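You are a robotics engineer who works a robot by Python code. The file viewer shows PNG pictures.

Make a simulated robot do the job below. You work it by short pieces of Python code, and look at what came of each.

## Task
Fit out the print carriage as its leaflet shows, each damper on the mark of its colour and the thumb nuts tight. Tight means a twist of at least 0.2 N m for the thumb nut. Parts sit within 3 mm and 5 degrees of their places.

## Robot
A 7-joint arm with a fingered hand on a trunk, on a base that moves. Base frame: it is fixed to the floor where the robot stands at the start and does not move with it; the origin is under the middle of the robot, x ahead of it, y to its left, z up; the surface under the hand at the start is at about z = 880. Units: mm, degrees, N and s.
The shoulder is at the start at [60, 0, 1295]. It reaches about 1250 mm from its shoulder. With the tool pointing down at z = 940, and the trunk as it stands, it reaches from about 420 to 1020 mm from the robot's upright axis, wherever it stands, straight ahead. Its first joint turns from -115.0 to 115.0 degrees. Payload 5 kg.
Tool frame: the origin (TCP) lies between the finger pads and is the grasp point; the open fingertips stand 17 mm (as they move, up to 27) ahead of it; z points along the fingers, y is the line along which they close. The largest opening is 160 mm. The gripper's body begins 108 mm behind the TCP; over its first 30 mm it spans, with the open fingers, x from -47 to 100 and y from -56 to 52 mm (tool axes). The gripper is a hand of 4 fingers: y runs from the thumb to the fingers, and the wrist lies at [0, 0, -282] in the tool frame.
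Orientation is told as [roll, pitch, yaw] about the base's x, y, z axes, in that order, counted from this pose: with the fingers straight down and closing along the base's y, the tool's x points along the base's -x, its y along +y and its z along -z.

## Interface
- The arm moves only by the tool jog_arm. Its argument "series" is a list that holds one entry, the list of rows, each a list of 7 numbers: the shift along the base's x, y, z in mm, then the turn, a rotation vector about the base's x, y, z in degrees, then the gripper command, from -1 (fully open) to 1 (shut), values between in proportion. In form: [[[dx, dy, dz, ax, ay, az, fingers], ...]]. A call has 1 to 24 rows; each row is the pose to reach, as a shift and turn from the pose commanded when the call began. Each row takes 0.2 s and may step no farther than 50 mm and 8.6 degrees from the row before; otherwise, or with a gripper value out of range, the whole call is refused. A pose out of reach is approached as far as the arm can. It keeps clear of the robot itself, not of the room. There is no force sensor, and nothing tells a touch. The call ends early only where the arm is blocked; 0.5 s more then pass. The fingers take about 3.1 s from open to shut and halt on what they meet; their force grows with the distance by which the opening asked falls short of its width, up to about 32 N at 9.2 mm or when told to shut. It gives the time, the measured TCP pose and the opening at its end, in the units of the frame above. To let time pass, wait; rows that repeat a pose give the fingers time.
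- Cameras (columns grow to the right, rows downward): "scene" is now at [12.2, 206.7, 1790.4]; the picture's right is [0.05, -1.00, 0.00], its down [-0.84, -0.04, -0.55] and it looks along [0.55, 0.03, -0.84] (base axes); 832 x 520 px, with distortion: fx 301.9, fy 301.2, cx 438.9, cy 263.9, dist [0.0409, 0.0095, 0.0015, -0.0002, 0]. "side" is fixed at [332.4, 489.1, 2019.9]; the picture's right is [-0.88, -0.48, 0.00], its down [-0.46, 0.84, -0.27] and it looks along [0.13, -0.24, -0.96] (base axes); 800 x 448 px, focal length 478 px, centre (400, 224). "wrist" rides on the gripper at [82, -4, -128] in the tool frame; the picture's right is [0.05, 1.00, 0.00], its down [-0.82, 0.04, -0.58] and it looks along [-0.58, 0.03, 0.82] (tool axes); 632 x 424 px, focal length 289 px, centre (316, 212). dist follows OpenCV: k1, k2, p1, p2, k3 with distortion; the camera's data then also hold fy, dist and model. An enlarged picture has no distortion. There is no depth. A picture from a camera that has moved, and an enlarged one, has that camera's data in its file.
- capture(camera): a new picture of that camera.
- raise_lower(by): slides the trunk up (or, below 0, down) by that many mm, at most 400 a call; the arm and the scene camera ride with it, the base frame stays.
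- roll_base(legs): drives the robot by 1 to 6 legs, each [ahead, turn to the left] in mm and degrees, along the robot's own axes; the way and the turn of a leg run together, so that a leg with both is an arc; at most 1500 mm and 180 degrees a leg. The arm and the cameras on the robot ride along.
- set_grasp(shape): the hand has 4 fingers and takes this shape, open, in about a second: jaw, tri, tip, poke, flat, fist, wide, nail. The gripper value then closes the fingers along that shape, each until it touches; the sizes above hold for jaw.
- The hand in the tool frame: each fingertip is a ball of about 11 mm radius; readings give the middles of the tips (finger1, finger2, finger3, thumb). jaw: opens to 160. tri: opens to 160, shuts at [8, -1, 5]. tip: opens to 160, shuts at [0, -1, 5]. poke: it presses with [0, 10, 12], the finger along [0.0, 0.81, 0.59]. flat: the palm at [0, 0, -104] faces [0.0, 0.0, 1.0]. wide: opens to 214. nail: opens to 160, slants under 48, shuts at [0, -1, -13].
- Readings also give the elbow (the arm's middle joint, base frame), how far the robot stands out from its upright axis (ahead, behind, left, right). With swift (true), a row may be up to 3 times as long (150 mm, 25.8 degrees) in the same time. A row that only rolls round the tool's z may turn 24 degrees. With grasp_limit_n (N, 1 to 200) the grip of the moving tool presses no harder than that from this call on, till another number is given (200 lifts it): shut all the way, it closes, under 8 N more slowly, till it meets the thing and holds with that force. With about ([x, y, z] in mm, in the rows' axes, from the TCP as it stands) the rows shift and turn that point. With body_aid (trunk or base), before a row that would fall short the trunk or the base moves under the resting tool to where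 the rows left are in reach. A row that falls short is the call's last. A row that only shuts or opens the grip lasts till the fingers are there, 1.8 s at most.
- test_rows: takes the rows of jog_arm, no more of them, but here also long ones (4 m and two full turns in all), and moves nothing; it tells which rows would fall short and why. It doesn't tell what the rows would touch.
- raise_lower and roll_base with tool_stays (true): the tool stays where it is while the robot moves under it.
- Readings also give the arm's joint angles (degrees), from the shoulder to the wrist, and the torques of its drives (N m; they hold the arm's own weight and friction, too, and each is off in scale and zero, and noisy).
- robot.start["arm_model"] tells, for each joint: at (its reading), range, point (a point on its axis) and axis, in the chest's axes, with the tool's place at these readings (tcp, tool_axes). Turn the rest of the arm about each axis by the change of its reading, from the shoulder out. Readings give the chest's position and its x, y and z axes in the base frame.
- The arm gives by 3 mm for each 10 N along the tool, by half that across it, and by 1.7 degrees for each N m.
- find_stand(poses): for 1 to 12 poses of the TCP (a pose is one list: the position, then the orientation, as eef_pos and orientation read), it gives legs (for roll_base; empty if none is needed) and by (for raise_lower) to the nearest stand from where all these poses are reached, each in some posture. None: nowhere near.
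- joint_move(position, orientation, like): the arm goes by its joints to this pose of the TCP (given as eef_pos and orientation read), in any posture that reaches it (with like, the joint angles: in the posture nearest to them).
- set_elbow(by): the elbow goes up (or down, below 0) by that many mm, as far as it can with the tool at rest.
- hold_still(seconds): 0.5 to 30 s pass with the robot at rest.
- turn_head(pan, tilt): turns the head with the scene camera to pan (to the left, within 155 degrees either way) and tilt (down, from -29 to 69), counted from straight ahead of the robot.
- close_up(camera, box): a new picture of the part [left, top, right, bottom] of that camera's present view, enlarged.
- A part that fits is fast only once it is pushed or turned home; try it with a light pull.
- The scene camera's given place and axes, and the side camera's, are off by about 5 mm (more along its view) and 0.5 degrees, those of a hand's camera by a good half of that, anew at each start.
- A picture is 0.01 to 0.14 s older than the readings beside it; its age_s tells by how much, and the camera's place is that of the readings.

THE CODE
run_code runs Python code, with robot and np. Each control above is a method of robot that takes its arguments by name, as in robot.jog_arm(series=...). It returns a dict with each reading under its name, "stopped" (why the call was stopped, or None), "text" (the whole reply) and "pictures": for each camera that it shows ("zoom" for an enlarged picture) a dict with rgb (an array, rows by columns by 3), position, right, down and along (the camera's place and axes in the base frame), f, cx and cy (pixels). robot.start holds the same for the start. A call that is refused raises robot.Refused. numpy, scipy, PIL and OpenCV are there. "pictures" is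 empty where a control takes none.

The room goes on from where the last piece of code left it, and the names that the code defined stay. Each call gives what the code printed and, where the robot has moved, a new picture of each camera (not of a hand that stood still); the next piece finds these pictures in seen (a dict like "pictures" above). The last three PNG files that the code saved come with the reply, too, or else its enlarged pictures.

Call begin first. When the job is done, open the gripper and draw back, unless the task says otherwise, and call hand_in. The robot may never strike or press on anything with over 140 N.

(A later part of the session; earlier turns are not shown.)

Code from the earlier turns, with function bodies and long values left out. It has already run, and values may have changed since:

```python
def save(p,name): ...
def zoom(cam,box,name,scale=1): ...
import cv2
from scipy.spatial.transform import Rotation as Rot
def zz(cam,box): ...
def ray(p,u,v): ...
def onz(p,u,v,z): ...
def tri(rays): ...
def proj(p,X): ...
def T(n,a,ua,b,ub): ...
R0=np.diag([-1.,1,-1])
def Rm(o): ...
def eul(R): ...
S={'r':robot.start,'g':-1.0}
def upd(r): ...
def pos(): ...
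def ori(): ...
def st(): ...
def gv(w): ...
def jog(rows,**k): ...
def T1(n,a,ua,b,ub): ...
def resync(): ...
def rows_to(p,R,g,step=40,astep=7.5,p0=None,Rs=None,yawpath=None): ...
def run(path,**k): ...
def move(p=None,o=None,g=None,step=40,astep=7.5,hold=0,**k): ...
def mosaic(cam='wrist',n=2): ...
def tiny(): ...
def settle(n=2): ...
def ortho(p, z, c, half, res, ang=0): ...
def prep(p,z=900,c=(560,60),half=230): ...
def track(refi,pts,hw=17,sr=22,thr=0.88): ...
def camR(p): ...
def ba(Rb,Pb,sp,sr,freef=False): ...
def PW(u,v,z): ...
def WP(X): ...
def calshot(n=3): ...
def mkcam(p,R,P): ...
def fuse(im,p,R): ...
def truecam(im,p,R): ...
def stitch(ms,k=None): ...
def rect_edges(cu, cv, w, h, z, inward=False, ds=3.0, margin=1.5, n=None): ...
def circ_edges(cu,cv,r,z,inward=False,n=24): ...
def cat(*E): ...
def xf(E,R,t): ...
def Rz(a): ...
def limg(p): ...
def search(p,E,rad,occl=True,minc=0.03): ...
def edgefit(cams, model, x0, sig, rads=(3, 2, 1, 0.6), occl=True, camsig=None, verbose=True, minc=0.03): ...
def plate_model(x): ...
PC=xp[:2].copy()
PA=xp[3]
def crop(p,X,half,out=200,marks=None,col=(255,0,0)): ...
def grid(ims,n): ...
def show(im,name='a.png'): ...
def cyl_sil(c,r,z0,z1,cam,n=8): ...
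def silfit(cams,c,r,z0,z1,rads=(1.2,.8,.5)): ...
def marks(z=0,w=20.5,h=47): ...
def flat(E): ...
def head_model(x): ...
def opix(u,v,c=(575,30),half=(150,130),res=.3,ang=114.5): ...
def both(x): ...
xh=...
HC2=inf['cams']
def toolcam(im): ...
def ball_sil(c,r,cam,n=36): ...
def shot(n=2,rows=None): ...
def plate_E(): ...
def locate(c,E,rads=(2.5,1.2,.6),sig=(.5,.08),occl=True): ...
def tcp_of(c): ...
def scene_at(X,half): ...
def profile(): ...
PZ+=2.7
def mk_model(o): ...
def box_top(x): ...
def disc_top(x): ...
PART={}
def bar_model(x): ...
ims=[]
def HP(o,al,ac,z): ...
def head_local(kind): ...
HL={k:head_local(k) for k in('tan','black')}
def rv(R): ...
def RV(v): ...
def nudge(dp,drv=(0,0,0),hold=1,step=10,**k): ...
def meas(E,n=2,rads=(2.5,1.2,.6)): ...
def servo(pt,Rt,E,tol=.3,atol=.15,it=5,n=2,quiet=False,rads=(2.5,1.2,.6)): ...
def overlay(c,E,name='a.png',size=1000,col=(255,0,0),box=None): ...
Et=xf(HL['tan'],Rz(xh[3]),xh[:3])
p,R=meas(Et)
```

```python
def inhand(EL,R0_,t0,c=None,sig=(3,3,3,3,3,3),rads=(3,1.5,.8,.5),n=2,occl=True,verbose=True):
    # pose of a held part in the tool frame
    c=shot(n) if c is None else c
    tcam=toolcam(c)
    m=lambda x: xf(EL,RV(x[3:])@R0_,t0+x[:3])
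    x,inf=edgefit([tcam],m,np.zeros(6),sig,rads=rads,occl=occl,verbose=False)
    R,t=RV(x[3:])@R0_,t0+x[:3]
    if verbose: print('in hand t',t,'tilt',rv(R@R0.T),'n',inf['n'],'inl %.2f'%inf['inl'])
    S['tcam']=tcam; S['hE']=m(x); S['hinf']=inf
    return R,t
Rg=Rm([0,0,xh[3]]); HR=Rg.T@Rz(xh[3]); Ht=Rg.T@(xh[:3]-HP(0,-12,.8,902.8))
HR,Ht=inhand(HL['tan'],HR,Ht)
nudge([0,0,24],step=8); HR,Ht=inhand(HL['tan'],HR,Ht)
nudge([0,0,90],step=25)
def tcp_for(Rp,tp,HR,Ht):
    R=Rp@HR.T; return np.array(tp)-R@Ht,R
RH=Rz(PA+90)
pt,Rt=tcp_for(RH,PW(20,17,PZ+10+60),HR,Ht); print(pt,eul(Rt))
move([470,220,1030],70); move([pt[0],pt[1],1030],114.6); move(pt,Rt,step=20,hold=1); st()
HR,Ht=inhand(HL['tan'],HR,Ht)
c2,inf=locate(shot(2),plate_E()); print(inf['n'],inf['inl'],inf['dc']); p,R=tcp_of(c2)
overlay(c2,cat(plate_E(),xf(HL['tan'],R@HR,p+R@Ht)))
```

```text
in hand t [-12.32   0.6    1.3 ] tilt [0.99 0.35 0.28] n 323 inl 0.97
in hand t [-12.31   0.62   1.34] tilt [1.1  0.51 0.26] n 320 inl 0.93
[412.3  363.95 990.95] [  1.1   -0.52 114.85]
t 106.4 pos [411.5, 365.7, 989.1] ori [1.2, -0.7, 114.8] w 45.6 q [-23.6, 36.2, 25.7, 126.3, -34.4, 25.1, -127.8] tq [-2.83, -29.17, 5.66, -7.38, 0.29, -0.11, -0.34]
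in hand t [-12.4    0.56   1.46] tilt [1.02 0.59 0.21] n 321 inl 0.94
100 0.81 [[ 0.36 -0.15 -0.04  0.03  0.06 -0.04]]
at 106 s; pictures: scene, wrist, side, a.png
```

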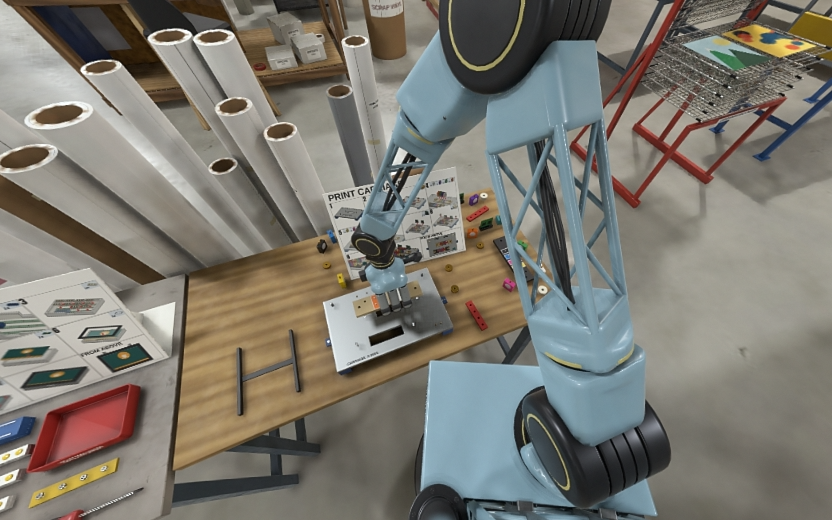

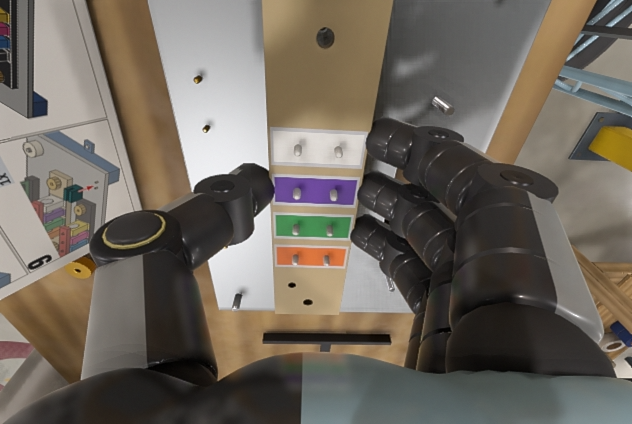

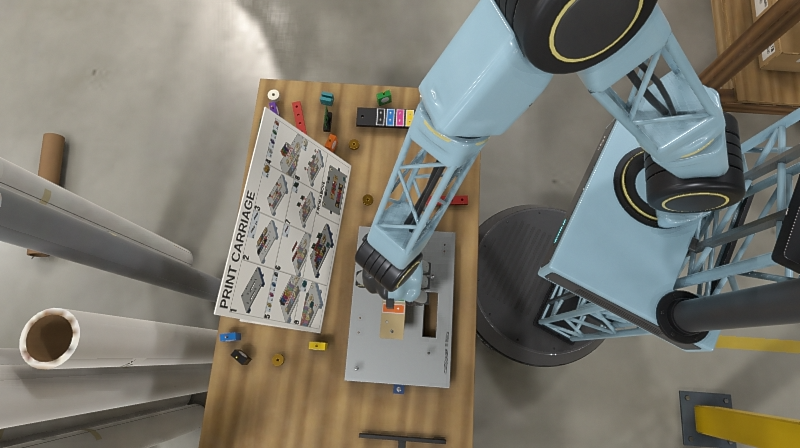

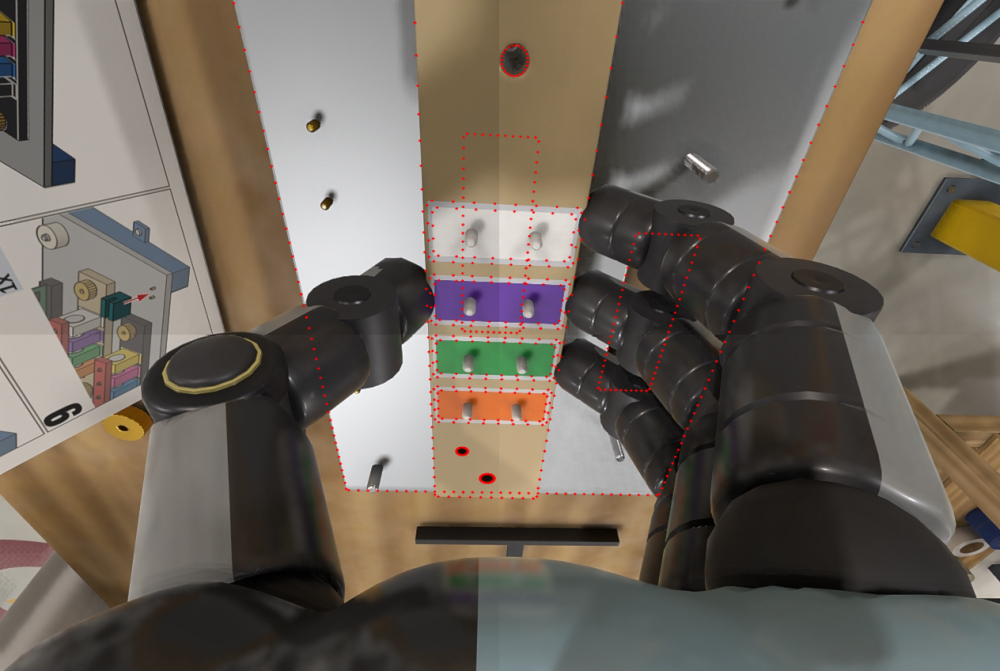

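```python
PIN={'sBL':(-64.4,17,3,24),'sBR':(104.4,17,3,24),'sFL':(-104.4,-65,3,24),'sFR':(64.3,-65,3,24),'kB':(-45.92,28.82,1.88,7),'kF':(45.68,-52.93,1.94,7),
 'aL':(-147.78,89.81,3.81,18),'aR':(147.8,89.8,3.81,18),'b1':(-70.84,92.64,1.83,7),'b2':(-38.95,92.63,1.82,7),'b3':(38.92,92.64,1.8,7),'b4':(70.89,92.59,1.83,7),'c1':(127.2,-90.15,1.84,7),'c2':(143.25,-90.18,1.86,7)}
def finger_caps(ft=None,shape=None):
    ft=np.array(S['r']['fingertips']) if ft is None else ft; shape=shape or S['r']['shape']; C=[]
    for i,t in enumerate(ft):
        if i==3:
            J=[t,t+[0,-12,-23],np.array([0,t[1]*.55-48,-54]),np.array([0,-35,-110])]; r=[13,14,15,14]
            if shape=='nail' and t[2]<-5: J=[t,t+[0,-23,-6],np.array([0,t[1]*.55-56,-56]),np.array([0,-35,-110])]
        elif t[1]>110: J=[t,t+[0,-18,-20],t+[0,-42,-48],np.array([t[0],40,-110])]; r=[11,12,12,12]
        else:
            J=[t,t+[0,19,-19],np.array([t[0],t[1]*.65+41,-53]),np.array([t[0],38,-110])]; r=[11,11.5,12,12]
            if shape=='nail' and t[2]<-5: J=[t,t+[0,26,-8],np.array([t[0],t[1]*.65+54,-55]),np.array([t[0],38,-110])]
        for k in range(3):
            for s in np.linspace(0,1,6): C.append([*(J[k]*(1-s)+J[k+1]*s),r[k]*(1-s)+r[k+1]*s])
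    return np.array(C)
def boxpts(R,t,size,z0,z1): return np.array([t+R@[sx*size[0]/2,sy*size[1]/2,z] for sx in(-1,1) for sy in(-1,1) for z in(z0,z1)])
def visible(c,E,boxes=(),fingers=True,marg=2.5):
    P=E[0]; o=c['position']; d=P-o; L=np.linalg.norm(d,axis=1); d=d/L[:,None]; ok=np.ones(len(P),bool)
    if fingers:
        p,R=tcp_of(c); C=finger_caps(); Cw=p+C[:,:3]@R.T
        tt=(Cw-o)@d.T; dist=np.sqrt(np.maximum(((Cw-o)**2).sum(1)[:,None]-tt**2,0))
        ok&=~((dist<C[:,3:]+marg)&(tt<L[None]+5)).any(0)
        uv=proj(c,P); ok&=uv[:,1]<c['rgb'].shape[0]*.82
    for (R,t,size,z0,z1) in boxes:
        ol=R.T@(o-t); dl=d@R; lo=np.array([-size[0]/2-1,-size[1]/2-1,z0]); hi=np.array([size[0]/2+1,size[1]/2+1,z1])
        with np.errstate(divide='ignore',invalid='ignore'):
            a=(lo-ol)/dl; b=(hi-ol)/dl
        t0=np.minimum(a,b).max(1); t1=np.maximum(a,b).min(1)
        ok&=~((t0<t1)&(t0<L-.3)&(t1>0))
    return tuple(a[ok] for a in E)
STATIC=[]   # boxes that hide edges
EXTRA={}    # edges of fitted parts
FREEPINS=['b1','b2','b3','b4','c1','c2','kB','kF','aL']
HELD={'box':None}
def world_E(c):
    E=[plate_E()]+[cyl_sil(PW(*PIN[k][:2],0),PIN[k][2],PZ+1,PZ+(5 if PIN[k][3]<10 else 14),c,5) for k in FREEPINS]+list(EXTRA.values())
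    bx=list(STATIC)
    if HELD['box'] is not None:
        p,R=tcp_of(c); bx.append((R@HR,p+R@Ht,*HELD['box']))
    return visible(c,cat(*E),bx)
def meas(E=None,n=2,rads=(2.5,1.2,.6)):
    c=shot(n); E=world_E(c) if E is None else visible(c,E); c2,inf=locate(c,E,rads); p,R=tcp_of(c2); S['cam']=c2; S['inf']=inf; S['E']=E; return p,R
def servo(pt,Rt,E=None,tol=.3,atol=.15,it=5,n=2,quiet=False,rads=(2.5,1.2,.6),gain=.8):
    for i in range(it+1):
        p,R=meas(E,n,rads); e=np.array(pt)-p; er=rv(Rt@R.T); inf=S['inf']
        if not quiet: print(' err',e,er,'n',inf['n'],'inl %.2f'%inf['inl'],'dc',inf['dc'][0,:3])
        if inf['inl']<.4 or np.linalg.norm(inf['dc'][0,:3])>3: raise RuntimeError('poor fit')
        if (np.abs(e[:2]).max()<tol and abs(e[2])<max(tol,.7) and abs(er[2])<atol and np.abs(er[:2]).max()<max(.35,atol)) or i==it: break
        nudge(e*gain,er*[.6,.6,gain])
    return p,R
HELD['box']=((199,50),-10,0)
pt,Rt=tcp_for(RH,PW(20,17,PZ+10+28),HR,Ht)
move(pt,Rt,step=10,hold=1)
p,R=servo(pt,Rt,n=4,tol=.25,atol=.1)
HR,Ht=inhand(HL['tan'],HR,Ht,c=S['cam'])
for s,k in ((1,'sBL'),(-1,'sBR')): print(k,WP(p+R@(Ht+HR@[s*84.63,0,-10])),PIN[k])
im=overlay(S['cam'],S['E'],None,1000)
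X=PW(104.4,17,PZ+24); cr=crop(S['cam'],X,10,330,circ_edges(X[0],X[1],3,X[2])[0])
show(im); show(cr,'b.png')
```

```text
err [-0.34  0.67  1.78] [ 0.03 -0.26  0.1 ] n 102 inl 0.97 dc [-0.19 -0.38 -0.51]
 err [ 0.79 -0.39  0.02] [ 0.01 -0.18  0.08] n 97 inl 0.99 dc [ 0.57  0.13 -0.23]
 err [ 0.71  0.08 -0.44] [-0.   -0.17  0.09] n 98 inl 0.99 dc [ 0.73 -0.12  0.67]
 err [-0.51 -0.44  0.33] [-0.    0.36  0.04] n 100 inl 0.99 dc [0.29 0.12 0.14]
 err [ 0.22 -0.16 -1.16] [0.01 0.38 0.08] n 107 inl 0.99 dc [-0.32 -0.05 -0.59]
 err [-0.87 -0.37 -0.15] [-0.38 -0.14 -0.41] n 103 inl 0.99 dc [ 0.48 -0.3  -0.22]
in hand t [-12.28   0.43   1.26] tilt [1.   0.49 0.33] n 321 inl 0.96
sBL [-64.57  17.55 948.92] (-64.4, 17, 3, 24)
sBR [104.68  18.43 947.4 ] (104.4, 17, 3, 24)
at 110 s; pictures: scene, wrist, side, a.png, b.png
```

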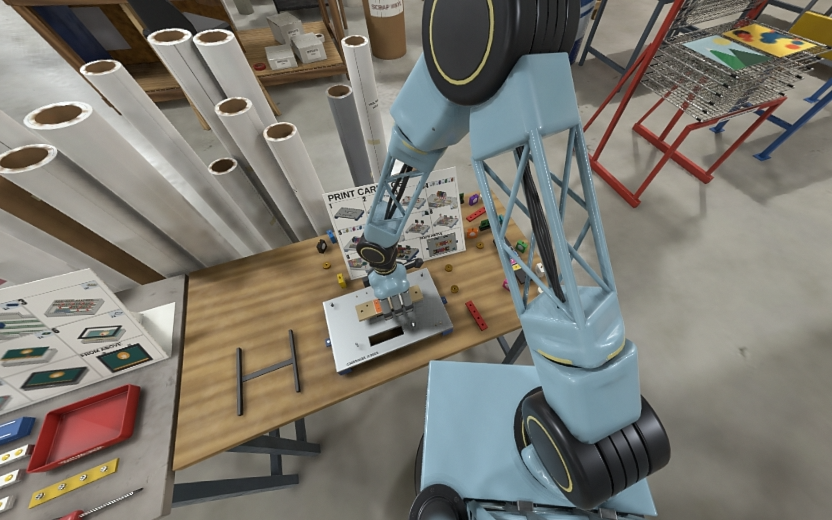

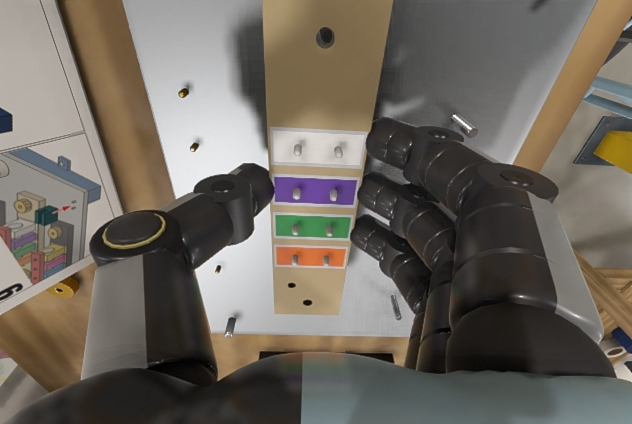

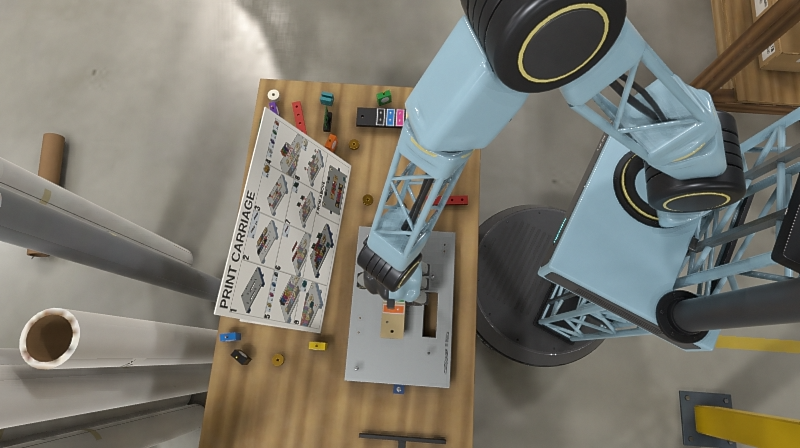

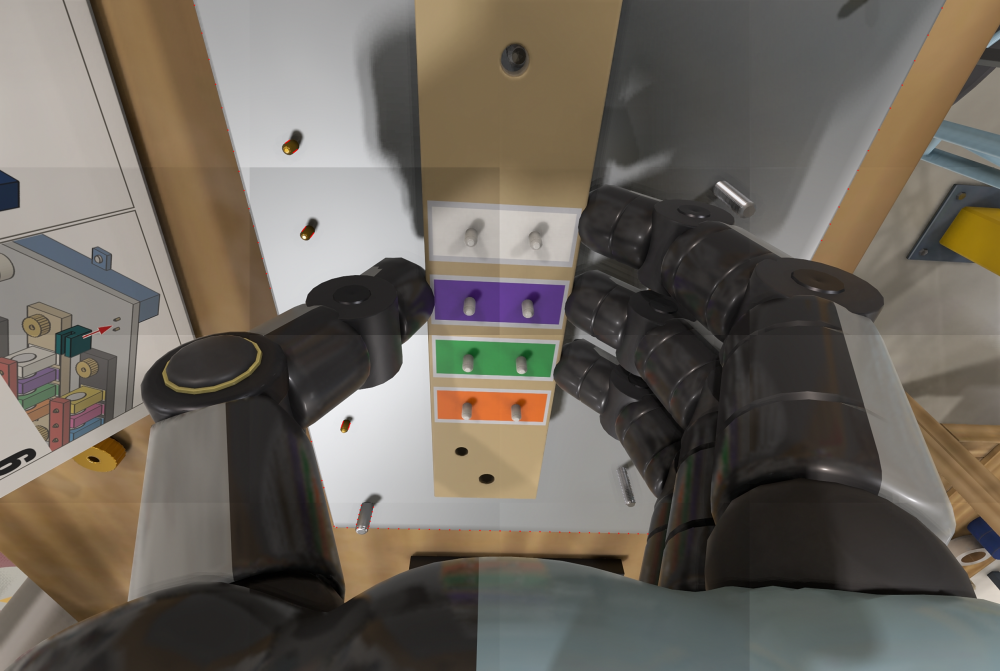

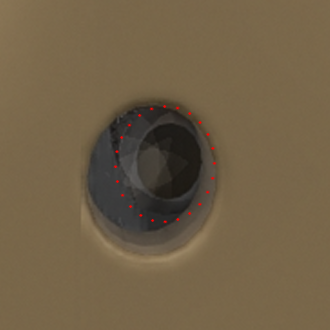

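```python
def reapproach(dp=(0,0,0),drv=(0,0,0),up=6,hold=2):
    p=S['cp']+np.array(dp); R=RV(np.array(drv,float))@S['cR']; g=S['g']
    return run([(p+[0,0,up],R,g),(p+[0,0,up],R,g),(p+[0,0,up/2],R,g)]+[(p,R,g)]*hold)
for i in range(4):
    reapproach(); p,R=meas(); print('A',pt-p,rv(Rt@R.T),S['r']['joint angles'])
for i in range(3):
    settle(3); p,R=meas(); print('settle',pt-p,rv(Rt@R.T),S['r']['joint angles'])
for i in range(2):
    upd(robot.hold_still(seconds=2)); p,R=meas(); print('hold',pt-p,rv(Rt@R.T),S['r']['joint angles'])
print(S['cp']-pt,rv(S['cR']@Rt.T))
tiny()
```

```text
A [-0.18  0.15  0.13] [-0.41 -0.04 -0.38] [-25.7, 39.2, 22.7, 126.3, -37.6, 21.5, -125.8]
A [-0.66  1.23  0.36] [-0.41 -0.09 -0.4 ] [-25.6, 39.2, 22.7, 126.4, -37.7, 21.4, -125.8]
A [-0.7   0.17  0.09] [-0.38 -0.1  -0.38] [-26.5, 39.1, 21.7, 126.3, -36.2, 21.1, -127.1]
A [-0.5   0.59 -0.17] [-0.4  -0.12 -0.38] [-26.5, 39.1, 21.8, 126.3, -36.3, 21.1, -127.0]
settle [-0.52  0.5  -0.21] [-0.4  -0.12 -0.39] [-26.5, 39.1, 21.8, 126.3, -36.3, 21.1, -127.0]
settle [-0.53  0.54 -0.21] [-0.4  -0.12 -0.39] [-26.5, 39.1, 21.8, 126.3, -36.3, 21.1, -127.0]
settle [-0.53  0.53 -0.22] [-0.4  -0.12 -0.39] [-26.5, 39.1, 21.8, 126.3, -36.3, 21.1, -127.0]
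hold [-0.5   0.51 -0.22] [-0.4  -0.12 -0.39] [-26.5, 39.1, 21.8, 126.3, -36.3, 21.1, -127.0]
hold [-0.53  0.5  -0.22] [-0.4  -0.12 -0.39] [-26.5, 39.1, 21.8, 126.3, -36.3, 21.1, -127.0]
[ 0.7  -0.19  0.42] [0.03 0.08 0.31]
at 121 s; pictures: scene, wrist, side, t.png
```

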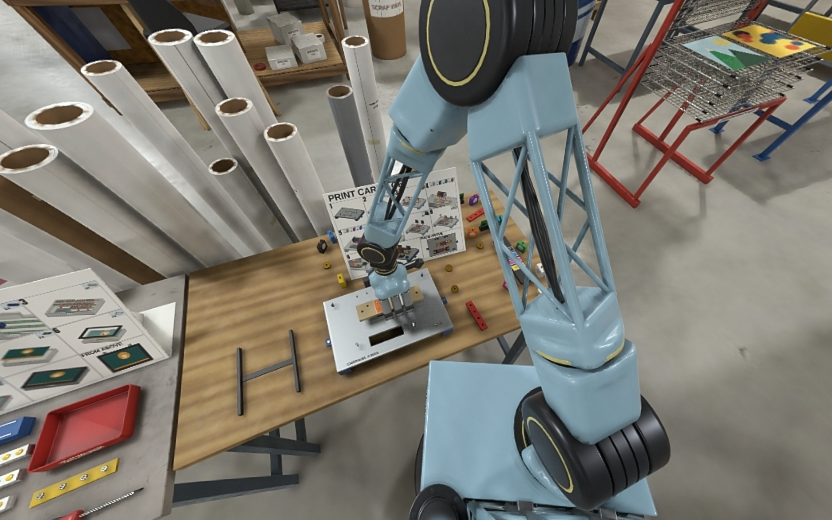

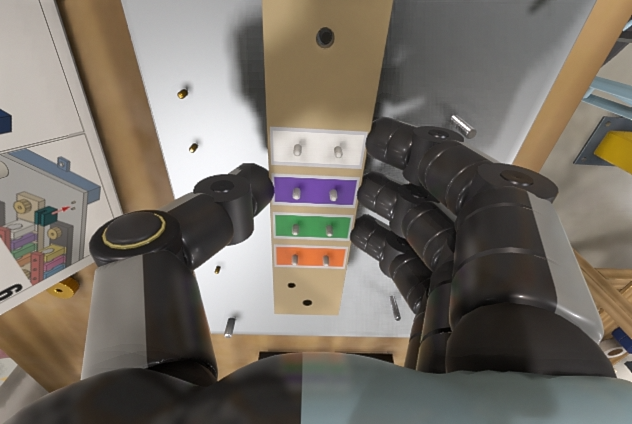

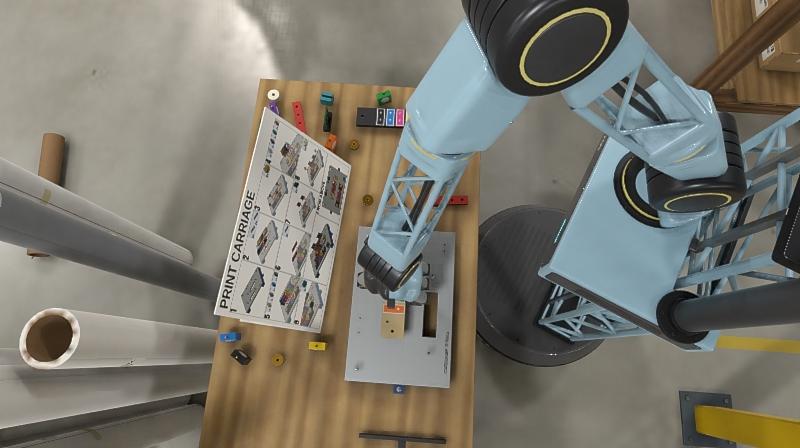

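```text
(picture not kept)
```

```python
def align(Rp,tp,keys,tol=.35,it=12,n=2,gain=.6,ztol=1.0,tilt=.7,quiet=False):
    # bring the held part's key points (local) over their places; Rp,tp = wanted pose of the part
    pt,Rt=tcp_for(Rp,tp,HR,Ht); keys=np.array(keys,float)
    for i in range(it+1):
        p,R=meas(None,n); inf=S['inf']
        if inf['inl']<.5 or np.linalg.norm(inf['dc'][0,:3])>3: raise RuntimeError('poor fit')
        e=(tp+keys@Rp.T)-(p+(Ht+keys@HR.T)@R.T); er=rv(Rt@R.T); m=np.linalg.norm(e[:,:2],axis=1).max()
        ok=m<tol and abs(e[:,2].mean())<ztol and np.linalg.norm(er[:2])<tilt
        if ok or i==it: break
        d=er*gain*np.array([1,1,1.]); 
        if np.linalg.norm(er[:2])<.45: d[:2]=0
        km=R@(Ht+keys.mean(0)@HR.T)
        gg=1 if np.linalg.norm(e.mean(0))>1.5 else gain
        nudge(e.mean(0)*gg-np.cross(np.radians(d),km),d)
    if not quiet: print('align',i,'it',ok,'err',e.ravel(),'rot',er,'n',inf['n'],'inl %.2f'%inf['inl'])
    return ok
def report(EL,Rp,tp,keys,n=2,upd_=True,sig=(2,2,2,2,2,2),rads=(2,1,.5)):
    global HR,Ht
    p,R=meas(None,n); R2,t2=inhand(EL,HR,Ht,c=S['cam'],verbose=False,sig=sig,rads=rads); keys=np.array(keys,float)
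    e=(p+(t2+keys@R2.T)@R.T)-(tp+keys@Rp.T); ea=np.c_[WP(e+[*PC,0])]
    print('off(u,v,z)',ea.ravel(),'rot',rv(R@R2@Rp.T),'| slip',t2-Ht,rv(R2@HR.T),'| lag',p-S['cp'],'inl %.2f %.2f'%(S['inf']['inl'],S['hinf']['inl']))
    if upd_: HR,Ht=R2,t2
    return ea,p-S['cp']
KH=[(84.5,0,-10),(-84.5,0,-10)]
seat=PW(20,17,PZ+10)
align(RH,seat+[0,0,25.5],KH,tol=.35)
report(HL['tan'],RH,seat,KH)
for i in range(3):
    nudge([0,0,-2]); report(HL['tan'],RH,seat,KH)
tiny()
```

```text
align 12 it False err [-0.28 -0.38  0.46  0.43 -0.06 -0.23] rot [ 0.3  -0.08  0.27] n 98 inl 0.96
off(u,v,z) [-0.43  0.53 24.96 -0.43 -0.31 25.35] rot [-0.24  0.21 -0.29] | slip [-0.18 -0.11  0.23] [-0.09 -0.1   0.02] | lag [-0.6  -0.4   0.16] inl 0.95 0.95
off(u,v,z) [-0.25  0.62 23.23 -0.25  0.43 23.15] rot [-0.13  0.34 -0.06] | slip [ 0.06  0.13 -0.12] [-0.   -0.1  -0.13] | lag [-0.01 -0.29  0.06] inl 0.96 0.96
off(u,v,z) [-0.46  0.55 20.9  -0.46  0.3  20.84] rot [-0.08  0.24 -0.08] | slip [-0.03 -0.04  0.06] [-0.    0.01 -0.02] | lag [-0.24 -0.2  -0.2 ] inl 0.97 0.95
off(u,v,z) [-0.54  0.53 18.94 -0.54  0.32 18.9 ] rot [-0.1   0.26 -0.07] | slip [-0.02  0.01  0.04] [ 0.    0.   -0.01] | lag [-0.25 -0.14 -0.12] inl 0.95 0.95
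at 129 s; pictures: scene, wrist, side, t.png
```

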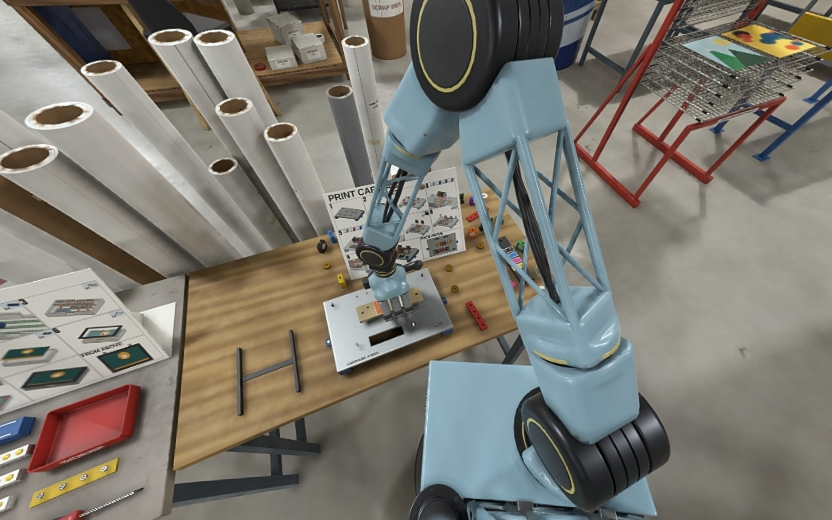

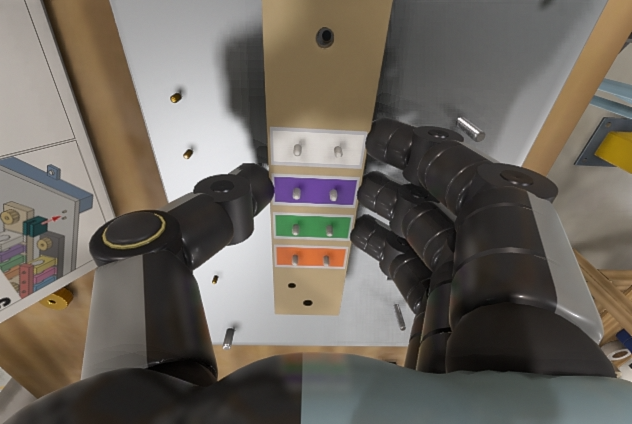

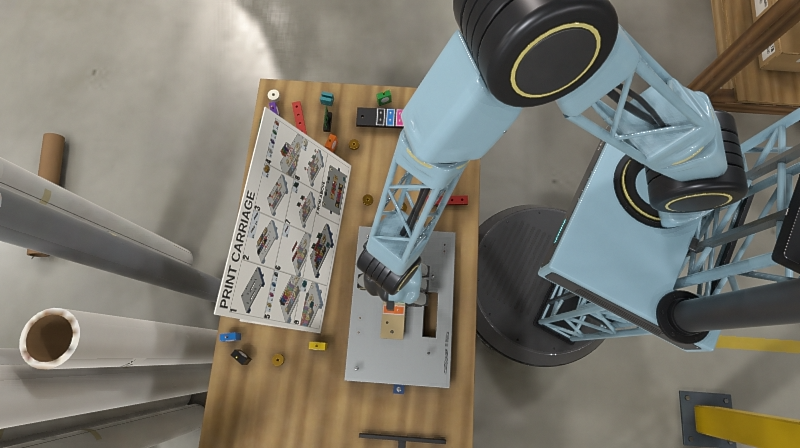

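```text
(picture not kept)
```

```python
nudge(np.r_[(PW(.3,-.3,0)-PW(0,0,0))[:2],-3]); report(HL['tan'],RH,seat,KH)
for d in (3,3,1.5,1):
    nudge([0,0,-d]); report(HL['tan'],RH,seat,KH)
move(g=gv(62),hold=2); st()
HELD['box']=None
nudge([0,0,25]); 
def partfit(EL,Rp,tp,c,sig=(2,2,3,2,2,2),rads=(4,2,1,.5),boxes=(),verbose=True,occl=True):
    ELv=None
    Ew=visible(c,xf(EL,Rp,tp),boxes); ELv=xf((Ew[0]-tp,Ew[1],Ew[2]),Rp.T,np.zeros(3))
    m=lambda x: xf(ELv,RV(x[3:])@Rp,tp+x[:3])
    x,inf=edgefit([c],m,np.zeros(6),sig,rads=rads,verbose=False,occl=occl)
    if verbose: print('part off(u,v,z)',WP(x[:3]+[*PC,0]),'rot',x[3:],'n',inf['n'],'inl %.2f'%inf['inl'])
    S['pE']=m(x); S['pinf']=inf
    return RV(x[3:])@Rp,tp+x[:3]
STATIC.append((RH,seat,(199,50),-10,0))
p,R=meas(); _=partfit(HL['tan'],RH,seat,S['cam']); overlay(S['cam'],S['pE'],size=800)
```

```text
off(u,v,z) [ 0.5   0.56 16.05  0.5   0.29 16.11] rot [-0.12  0.22 -0.09] | slip [ 0.06 -0.03 -0.06] [0.05 0.04 0.02] | lag [ 0.25 -0.64 -0.01] inl 0.96 0.94
off(u,v,z) [ 0.2   0.57 13.04  0.2   0.35 13.29] rot [-0.2   0.23 -0.08] | slip [ 0.   -0.    0.01] [-0.01  0.03  0.01] | lag [ 0.17 -0.33  0.09] inl 0.96 0.91
off(u,v,z) [-0.04  0.53 10.04 -0.04  0.15 10.59] rot [-0.27  0.14 -0.13] | slip [-0.02 -0.02  0.05] [-0.01  0.1   0.03] | lag [-0.07 -0.19  0.29] inl 0.97 0.94
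off(u,v,z) [0.56 0.54 8.84 0.56 0.12 9.25] rot [-0.26  0.22 -0.14] | slip [ 0.02 -0.01 -0.04] [-0.03 -0.03  0.01] | lag [ 0.16 -0.72  0.48] inl 0.97 0.94
off(u,v,z) [0.31 0.52 7.77 0.31 0.08 8.45] rot [-0.33  0.16 -0.15] | slip [ 0.02  0.02 -0.  ] [ 0.02  0.04 -0.02] | lag [ 0.02 -0.47  0.55] inl 0.97 0.95
t 133.6 pos [412.5, 364.5, 939.1] ori [1.2, -0.3, 114.7] w 62.0 q [-28.8, 41.2, 19.4, 125.6, -37.7, 19.8, -124.8] tq [-2.74, -29.78, 5.09, -5.03, 0.31, 0.05, -0.35]
part off(u,v,z) [0.13 0.42 3.13] rot [-0.19 -0.16 -0.07] n 320 inl 0.94
at 135 s; pictures: scene, wrist, side, a.png
```

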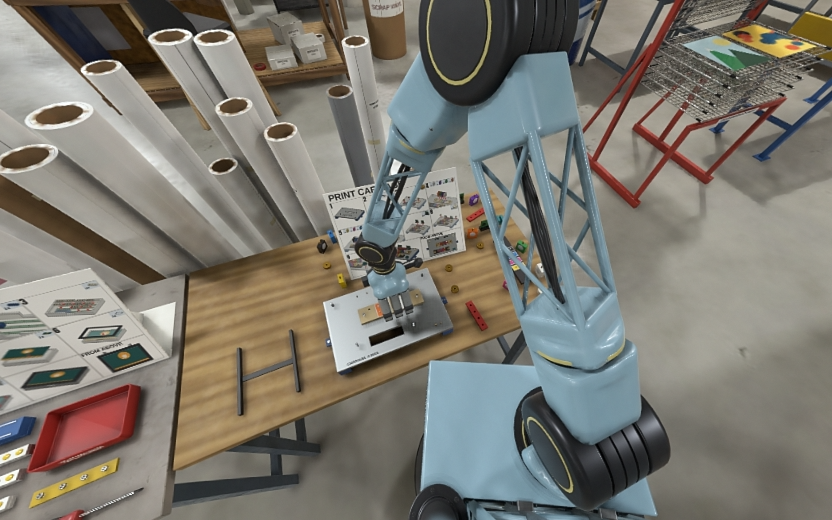

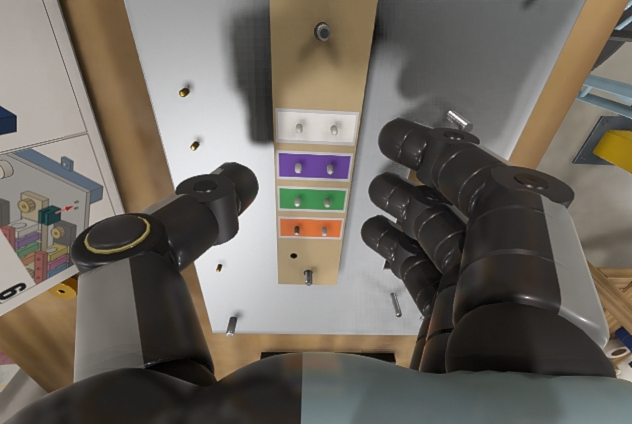

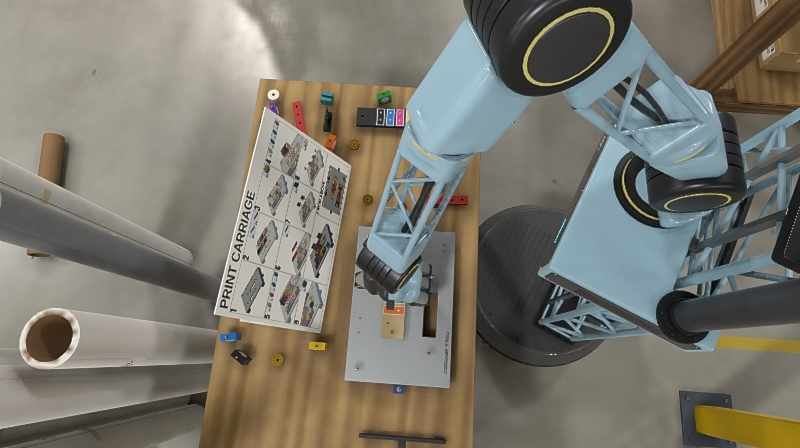

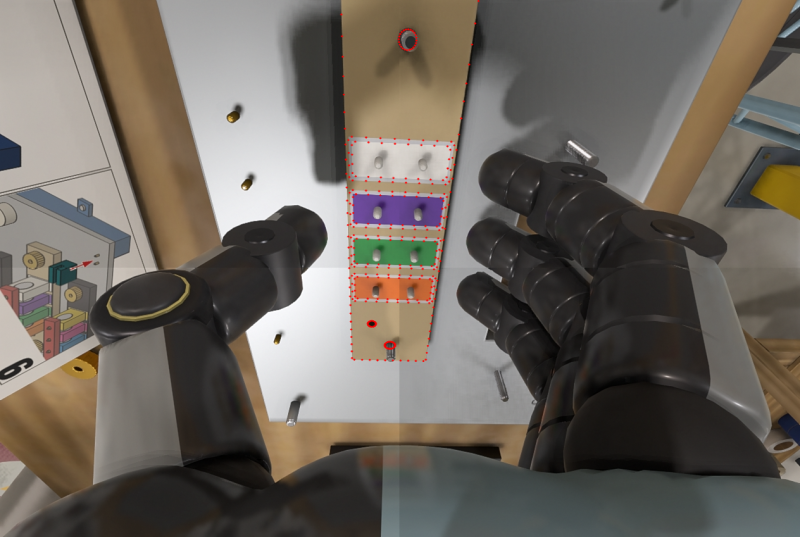

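```python
nudge([0,0,30],step=20)
upd(robot.set_grasp(shape='tip')); S['g']=-1
move(PW(19,17,990),24.6,g=gv(96),hold=2)
move(PW(19,17,PZ+13+19.3+6),step=10,hold=1)
p,R=meas(); print(WP(p)); _=partfit(HL['tan'],RH,seat+[0,0,3],S['cam']); st()
for d in (4,2,2,2,2,2,2):
    nudge([0,0,-d]); p,R=meas(); print(WP(p),'lag',p-S['cp'],S['r']['joint torques'][1],end=' '); _=partfit(HL['tan'],RH,seat+[0,0,1.5],S['cam'])
nudge([0,0,30]); p,R=meas(); _=partfit(HL['tan'],RH,seat,S['cam']); tiny()
```

```text
[ 18.85  16.44 957.56]
part off(u,v,z) [-0.14  0.3  -0.  ] rot [-0.04  0.02 -0.11] n 239 inl 0.96
t 140.8 pos [405.3, 375.7, 956.9] ori [0.0, -0.2, 24.7] w 95.9 q [-45.4, 37.0, 2.3, 126.1, -5.0, 16.8, -62.7] tq [-3.31, -29.81, 0.31, -5.92, 0.15, -0.18, -0.28]
[ 18.8   16.4  953.19] lag [-0.63 -0.07 -0.84] -30.35 part off(u,v,z) [-0.13  0.32  1.43] rot [-0.04 -0.   -0.09] n 233 inl 0.98
[ 19.49  16.4  951.89] lag [-0.35 -0.7  -0.14] -29.95 part off(u,v,z) [-0.12  0.35  1.4 ] rot [-0.06  0.03 -0.07] n 231 inl 0.98
[ 19.31  16.79 950.58] lag [-0.06 -0.37  0.56] -29.52 part off(u,v,z) [-0.13  0.35  1.37] rot [-0.06  0.03 -0.1 ] n 232 inl 0.98
[ 19.02  16.84 949.79] lag [-0.14 -0.09  1.76] -28.11 part off(u,v,z) [-0.19  0.36  1.38] rot [-0.09  0.03 -0.11] n 231 inl 0.98
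[ 18.77  16.79 949.53] lag [-0.29  0.12  3.5 ] -25.99 part off(u,v,z) [-0.22  0.32  1.36] rot [-0.1   0.03 -0.12] n 229 inl 0.98
[ 19.24  16.63 949.66] lag [-0.23 -0.37  5.63] -22.19 part off(u,v,z) [-0.14  0.26  1.4 ] rot [-0.05  0.   -0.1 ] n 229 inl 0.98
[ 19.19  16.71 949.55] lag [-0.19 -0.3   7.52] -19.7 part off(u,v,z) [-0.14  0.32  1.4 ] rot [-0.05  0.   -0.09] n 232 inl 0.97
part off(u,v,z) [-0.16  0.37  3.01] rot [-0.09  0.03 -0.1 ] n 267 inl 0.91
at 146 s; pictures: scene, wrist, side, t.png
```

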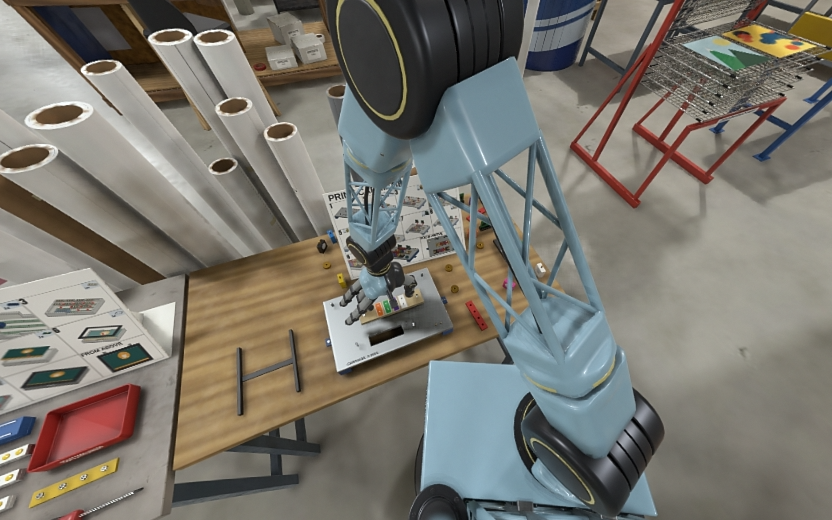

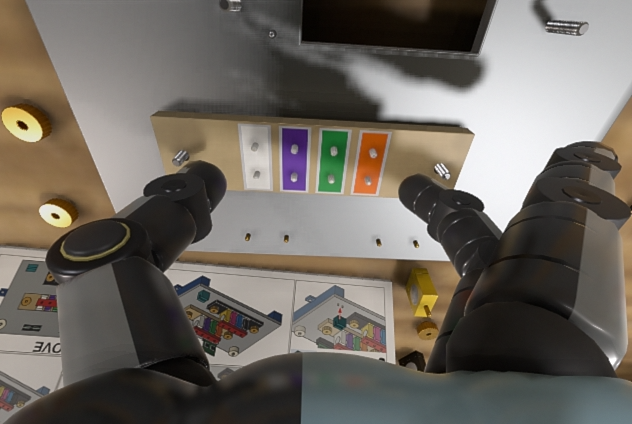

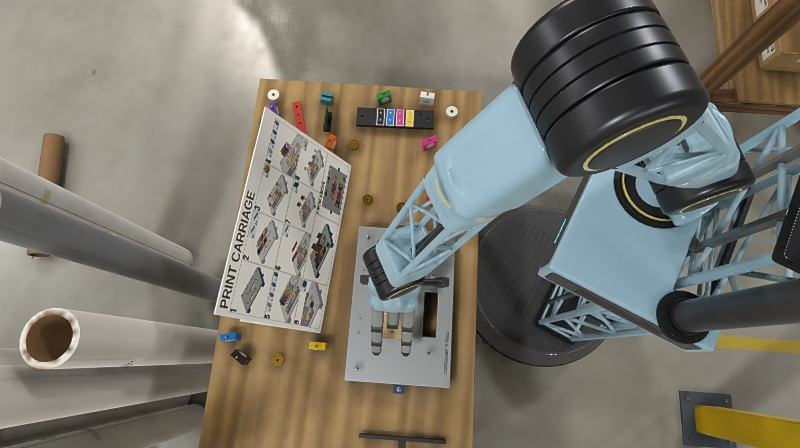

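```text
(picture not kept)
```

```python
move(PW(40,60,985),[0,0,24.6],hold=1) if False else None
move(PW(19,-70,975),[0,-12,24.6],hold=1,g=gv(150))
p,R=meas(n=4); c=S['cam']; ims=[]
for u in (-79.3,20,119.5):
    X=PW(u,17.35-24.8,PZ); mk=np.array([X+[0,0,z] for z in range(0,14,1)])
    ims.append(crop(c,X+[0,0,6],14,400,mk,(0,255,255)))
show(grid(ims,3))
```

```text
at 147 s; pictures: scene, wrist, side, a.png
```

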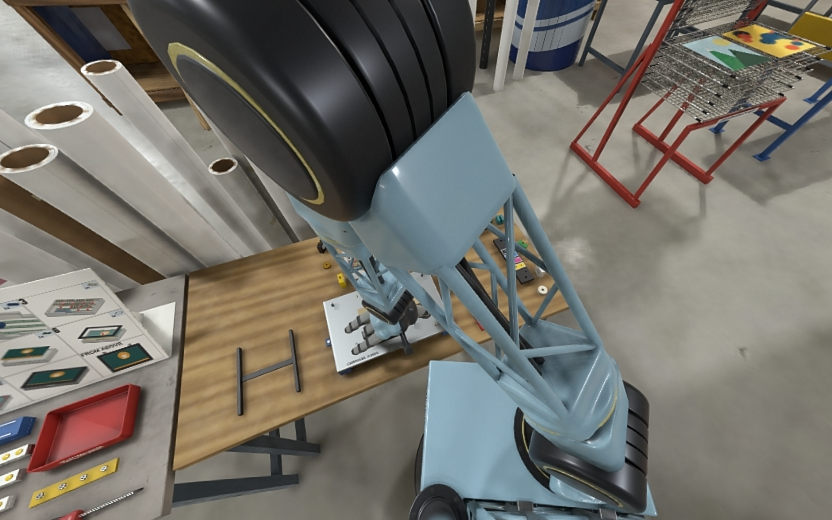

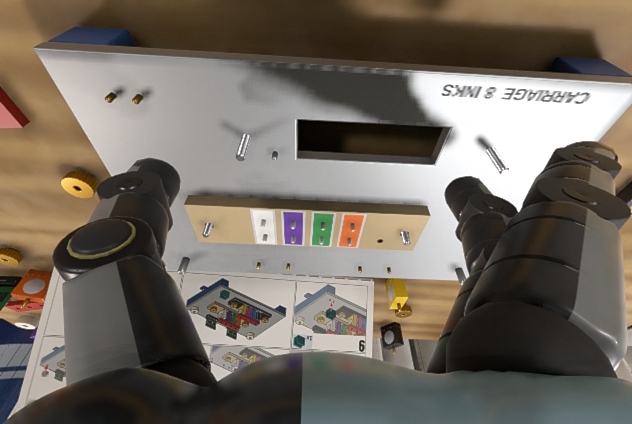

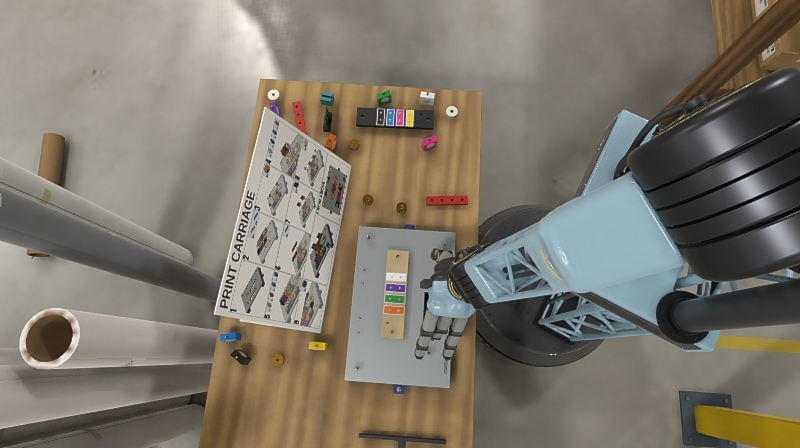

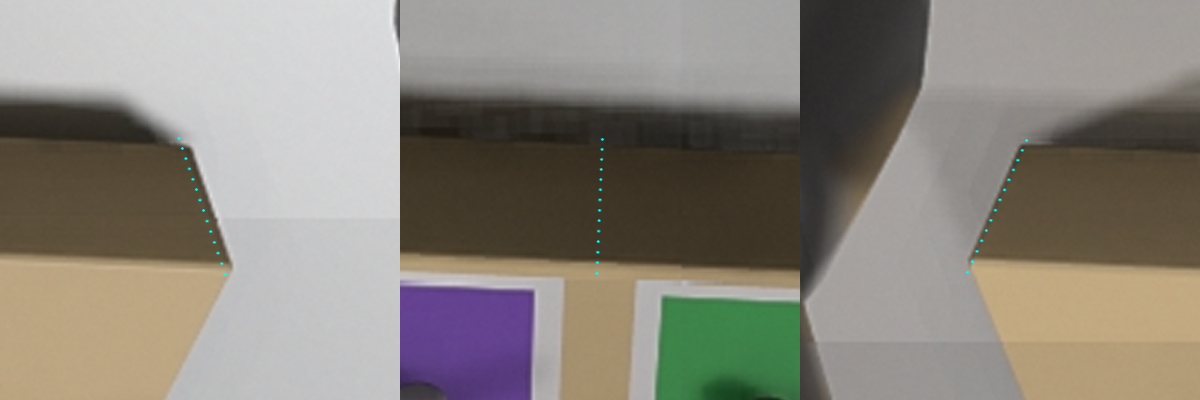

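```python
def head_loc(kind,g):
    L,W,s,r,ku,kv,kr,p,w1,h1,w2,h2,z1,z2=g; sg=1 if kind=='tan' else -1
    E=[flat(circ_edges(s,0,r,0,True)),flat(circ_edges(-s,0,r,0,True)),flat(circ_edges(sg*ku,kv,kr,0,True,16))]
    E+=[flat(rect_edges(u*p,0,w,h,z,n=(4,8))) for u in (-1.5,-.5,.5,1.5) for w,h,z in ((w1,h1,z1),(w2,h2,z2))]
    R_=rect_edges(0,0,L,W,0,n=(30,10))
    if sg<0:
        k=np.r_[np.ones(20,bool),np.tile(np.abs(np.linspace(-1,1,30))>.54,2)]; R_=tuple(a[k] for a in R_)
    return cat(R_,*E)
HG={}
for kind,o in (('tan',0),('black',11)):
    x,inf=edgefit(HC2,lambda x: xf(head_loc(kind,x[4:]),Rz(x[3]),x[:3]),[*xh[o:o+4],198.9,49.6,84.63,3.36,65.7,-11.95,2.57,24.92,15.8,43.8,20.2,47.1,.3,.3],[1]*18,rads=(1,.7,.5))
    HG[kind]=x; HL[kind]=head_loc(kind,x[4:]); xh[o:o+4]=x[:4]
Rtan,ttan=partfit(HL['tan'],RH,PW(20,17,PZ+12),c)
STATIC[:]=[(Rtan,ttan,(199,50),-12,0)]; FREEPINS.remove('kB')
move(PW(19,-50,1060),[0,0,24.6]); upd(robot.set_grasp(shape='jaw')); S['g']=-1
move(HP(11,-18,0,1060),xh[14],g=gv(64))
move(HP(11,-18,.8,950),hold=2); st()
Eb=xf(HL['black'],Rz(xh[14]),xh[11:14])
servo(HP(11,-18,.8,945),Rm([0,0,xh[14]]),Eb,tol=.6,atol=.3)
for k in ('green','white','pink'):
    x=PART[k]; print(k,[(Rz(-xh[14])@(x[:3]+Rz(x[3])@[sx*18,sy*8,0]-xh[11:14]))[:2].round(0).tolist() for sx in(-1,1) for sy in(-1,1)])
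tiny()
```

```text
fit [527.54  84.52 901.17  29.8  198.9   49.59  84.62   3.38  65.74 -11.96   2.58  24.89  15.87  43.84  20.08  49.51   0.13   0.15] n 2909 med 0.06 inl 0.97
fit [626.64 -25.78 901.1   25.74 198.86  49.53  84.6    3.33  65.65 -11.97   2.55  24.88  15.7   43.66  20.38  47.27   0.25   0.34] n 2773 med 0.06 inl 0.97
part off(u,v,z) [-0.16 -0.79  0.9 ] rot [ 0.03 -0.11 -0.12] n 297 inl 0.90
t 153.5 pos [610.1, -32.2, 949.2] ori [0.0, -0.1, 25.9] w 62.8 q [3.9, 39.8, 0.5, 120.3, -0.5, 19.7, -118.9] tq [-3.83, -32.83, 1.8, -6.48, 0.27, 0.28, -0.4]
 err [-0.15 -0.35 -5.28] [-0.18  0.24 -0.14] n 294 inl 0.95 dc [0.29 0.44 0.83]
 err [ 0.07 -0.47 -1.68] [-0.18  0.18 -0.15] n 294 inl 0.96 dc [-0.24  0.54 -0.05]
 err [ 0.32  0.55 -0.67] [ 0.29 -0.21  0.35] n 294 inl 0.95 dc [-0.19  0.19  0.75]
 err [-0.39  0.55 -0.35] [0.18 0.05 0.11] n 294 inl 0.96 dc [0.71 0.21 0.66]
green [[18.0, -69.0], [12.0, -55.0], [52.0, -55.0], [45.0, -40.0]]
white [[-99.0, -64.0], [-97.0, -48.0], [-63.0, -68.0], [-61.0, -52.0]]
pink [[-103.0, 53.0], [-109.0, 68.0], [-70.0, 69.0], [-77.0, 83.0]]
at 155 s; pictures: scene, wrist, side, t.png
```

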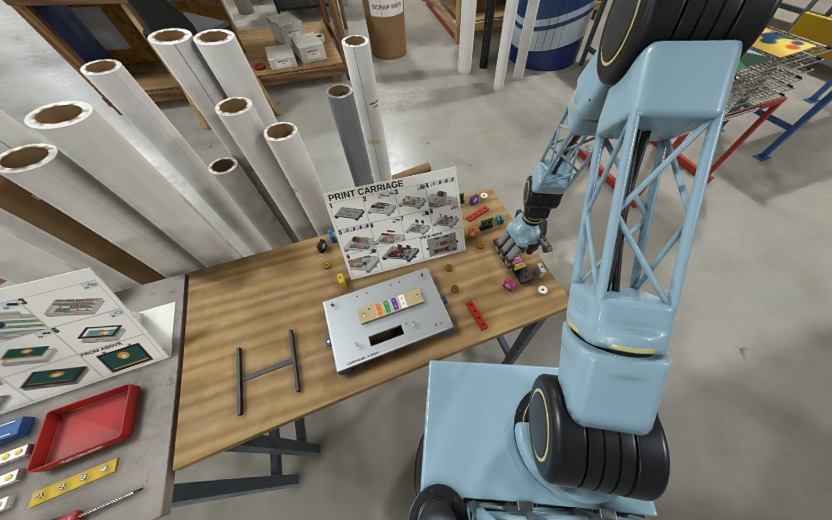

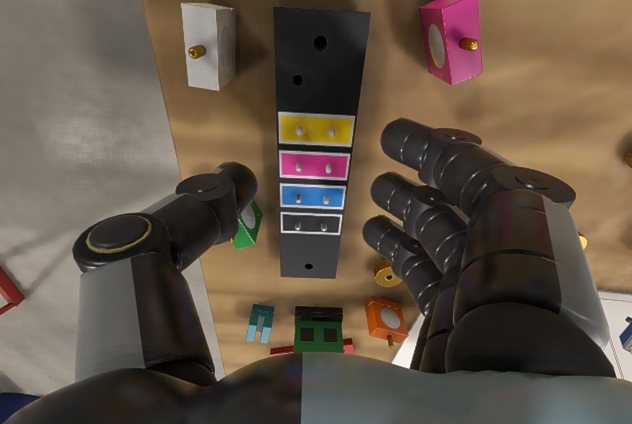

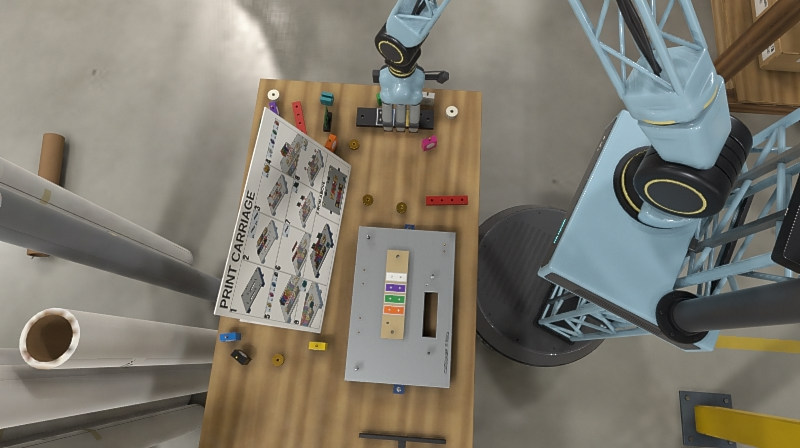

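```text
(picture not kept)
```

```python
g=HG['tan'][4:].copy(); g[11]=47.1; HL['tan']=head_loc('tan',g)
Rtan,ttan=RH@Rz(-.1),PW(19.9,17.35,PZ+13.0); STATIC[:]=[(Rtan,ttan,(199,50),-12,0)]; EXTRA['tan']=xf(HL['tan'],Rtan,ttan)
nudge([0,0,-42],step=10)
p,R=meas(Eb); print(p,eul(R),HP(11,-18,.8,903))
move(g=gv(54),hold=1); move(g=1,hold=3,grasp_limit_n=25); st()
HR=R.T@Rz(xh[14]); Ht=R.T@(xh[11:14]-p)
HR,Ht=inhand(HL['black'],HR,Ht)
nudge([0,0,24],step=8); HR,Ht=inhand(HL['black'],HR,Ht)
nudge([0,0,100],step=25)
HELD['box']=((199,50),-12,0)
seat=PW(-20,-64.9,PZ+13)
pt,Rt=tcp_for(RH,seat+[0,0,50],HR,Ht); print(pt,eul(Rt))
move([470,220,1030],70); move([pt[0],pt[1],1030],114.6); move(pt,Rt,step=20,hold=1); st()
HR,Ht=inhand(HL['black'],HR,Ht)
KH=[(84.5,0,-12),(-84.5,0,-12)]
align(RH,seat+[0,0,25.5],KH,tol=.4)
report(HL['black'],RH,seat,KH)
overlay(S['cam'],S['E'],size=800)
```

```text
[608.85 -33.91 903.84] [-0.09  0.04 25.65] [610.08 -32.88 903.  ]
t 159.5 pos [608.6, -34.8, 903.2] ori [-0.1, 0.2, 25.5] w 46.2 q [3.4, 45.1, -0.1, 119.2, -0.1, 15.7, -119.1] tq [-2.84, -35.03, -0.42, -5.46, 0.21, -0.07, -0.58]
in hand t [-19.08   0.27   1.7 ] tilt [ 0.74  0.07 -0.19] n 289 inl 0.94
in hand t [-19.21   0.24   2.12] tilt [ 0.81  0.48 -0.2 ] n 291 inl 0.93
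[323.61 359.74 984.68] [  0.81  -0.48 114.4 ]
t 167.1 pos [322.3, 360.5, 985.2] ori [0.9, -0.6, 114.4] w 45.9 q [-39.1, 31.7, 15.9, 134.9, -26.0, 16.7, -126.5] tq [-2.66, -28.07, 3.44, -5.42, 0.17, -0.01, -0.22]
in hand t [-19.59   0.12   2.56] tilt [ 0.86  0.72 -0.13] n 288 inl 0.93
align 5 it True err [-0.1  -0.07 -0.15  0.21  0.07 -0.45] rot [ 0.19 -0.17  0.12] n 254 inl 1.00
off(u,v,z) [ 0.09  0.11 25.69  0.08 -0.2  26.14] rot [-0.25  0.17 -0.11] | slip [ 0.1  -0.01 -0.11] [-0.02  0.05 -0.01] | lag [ 0.1   0.07 -0.16] inl 0.99 0.93
at 170 s; pictures: scene, wrist, side, a.png
```

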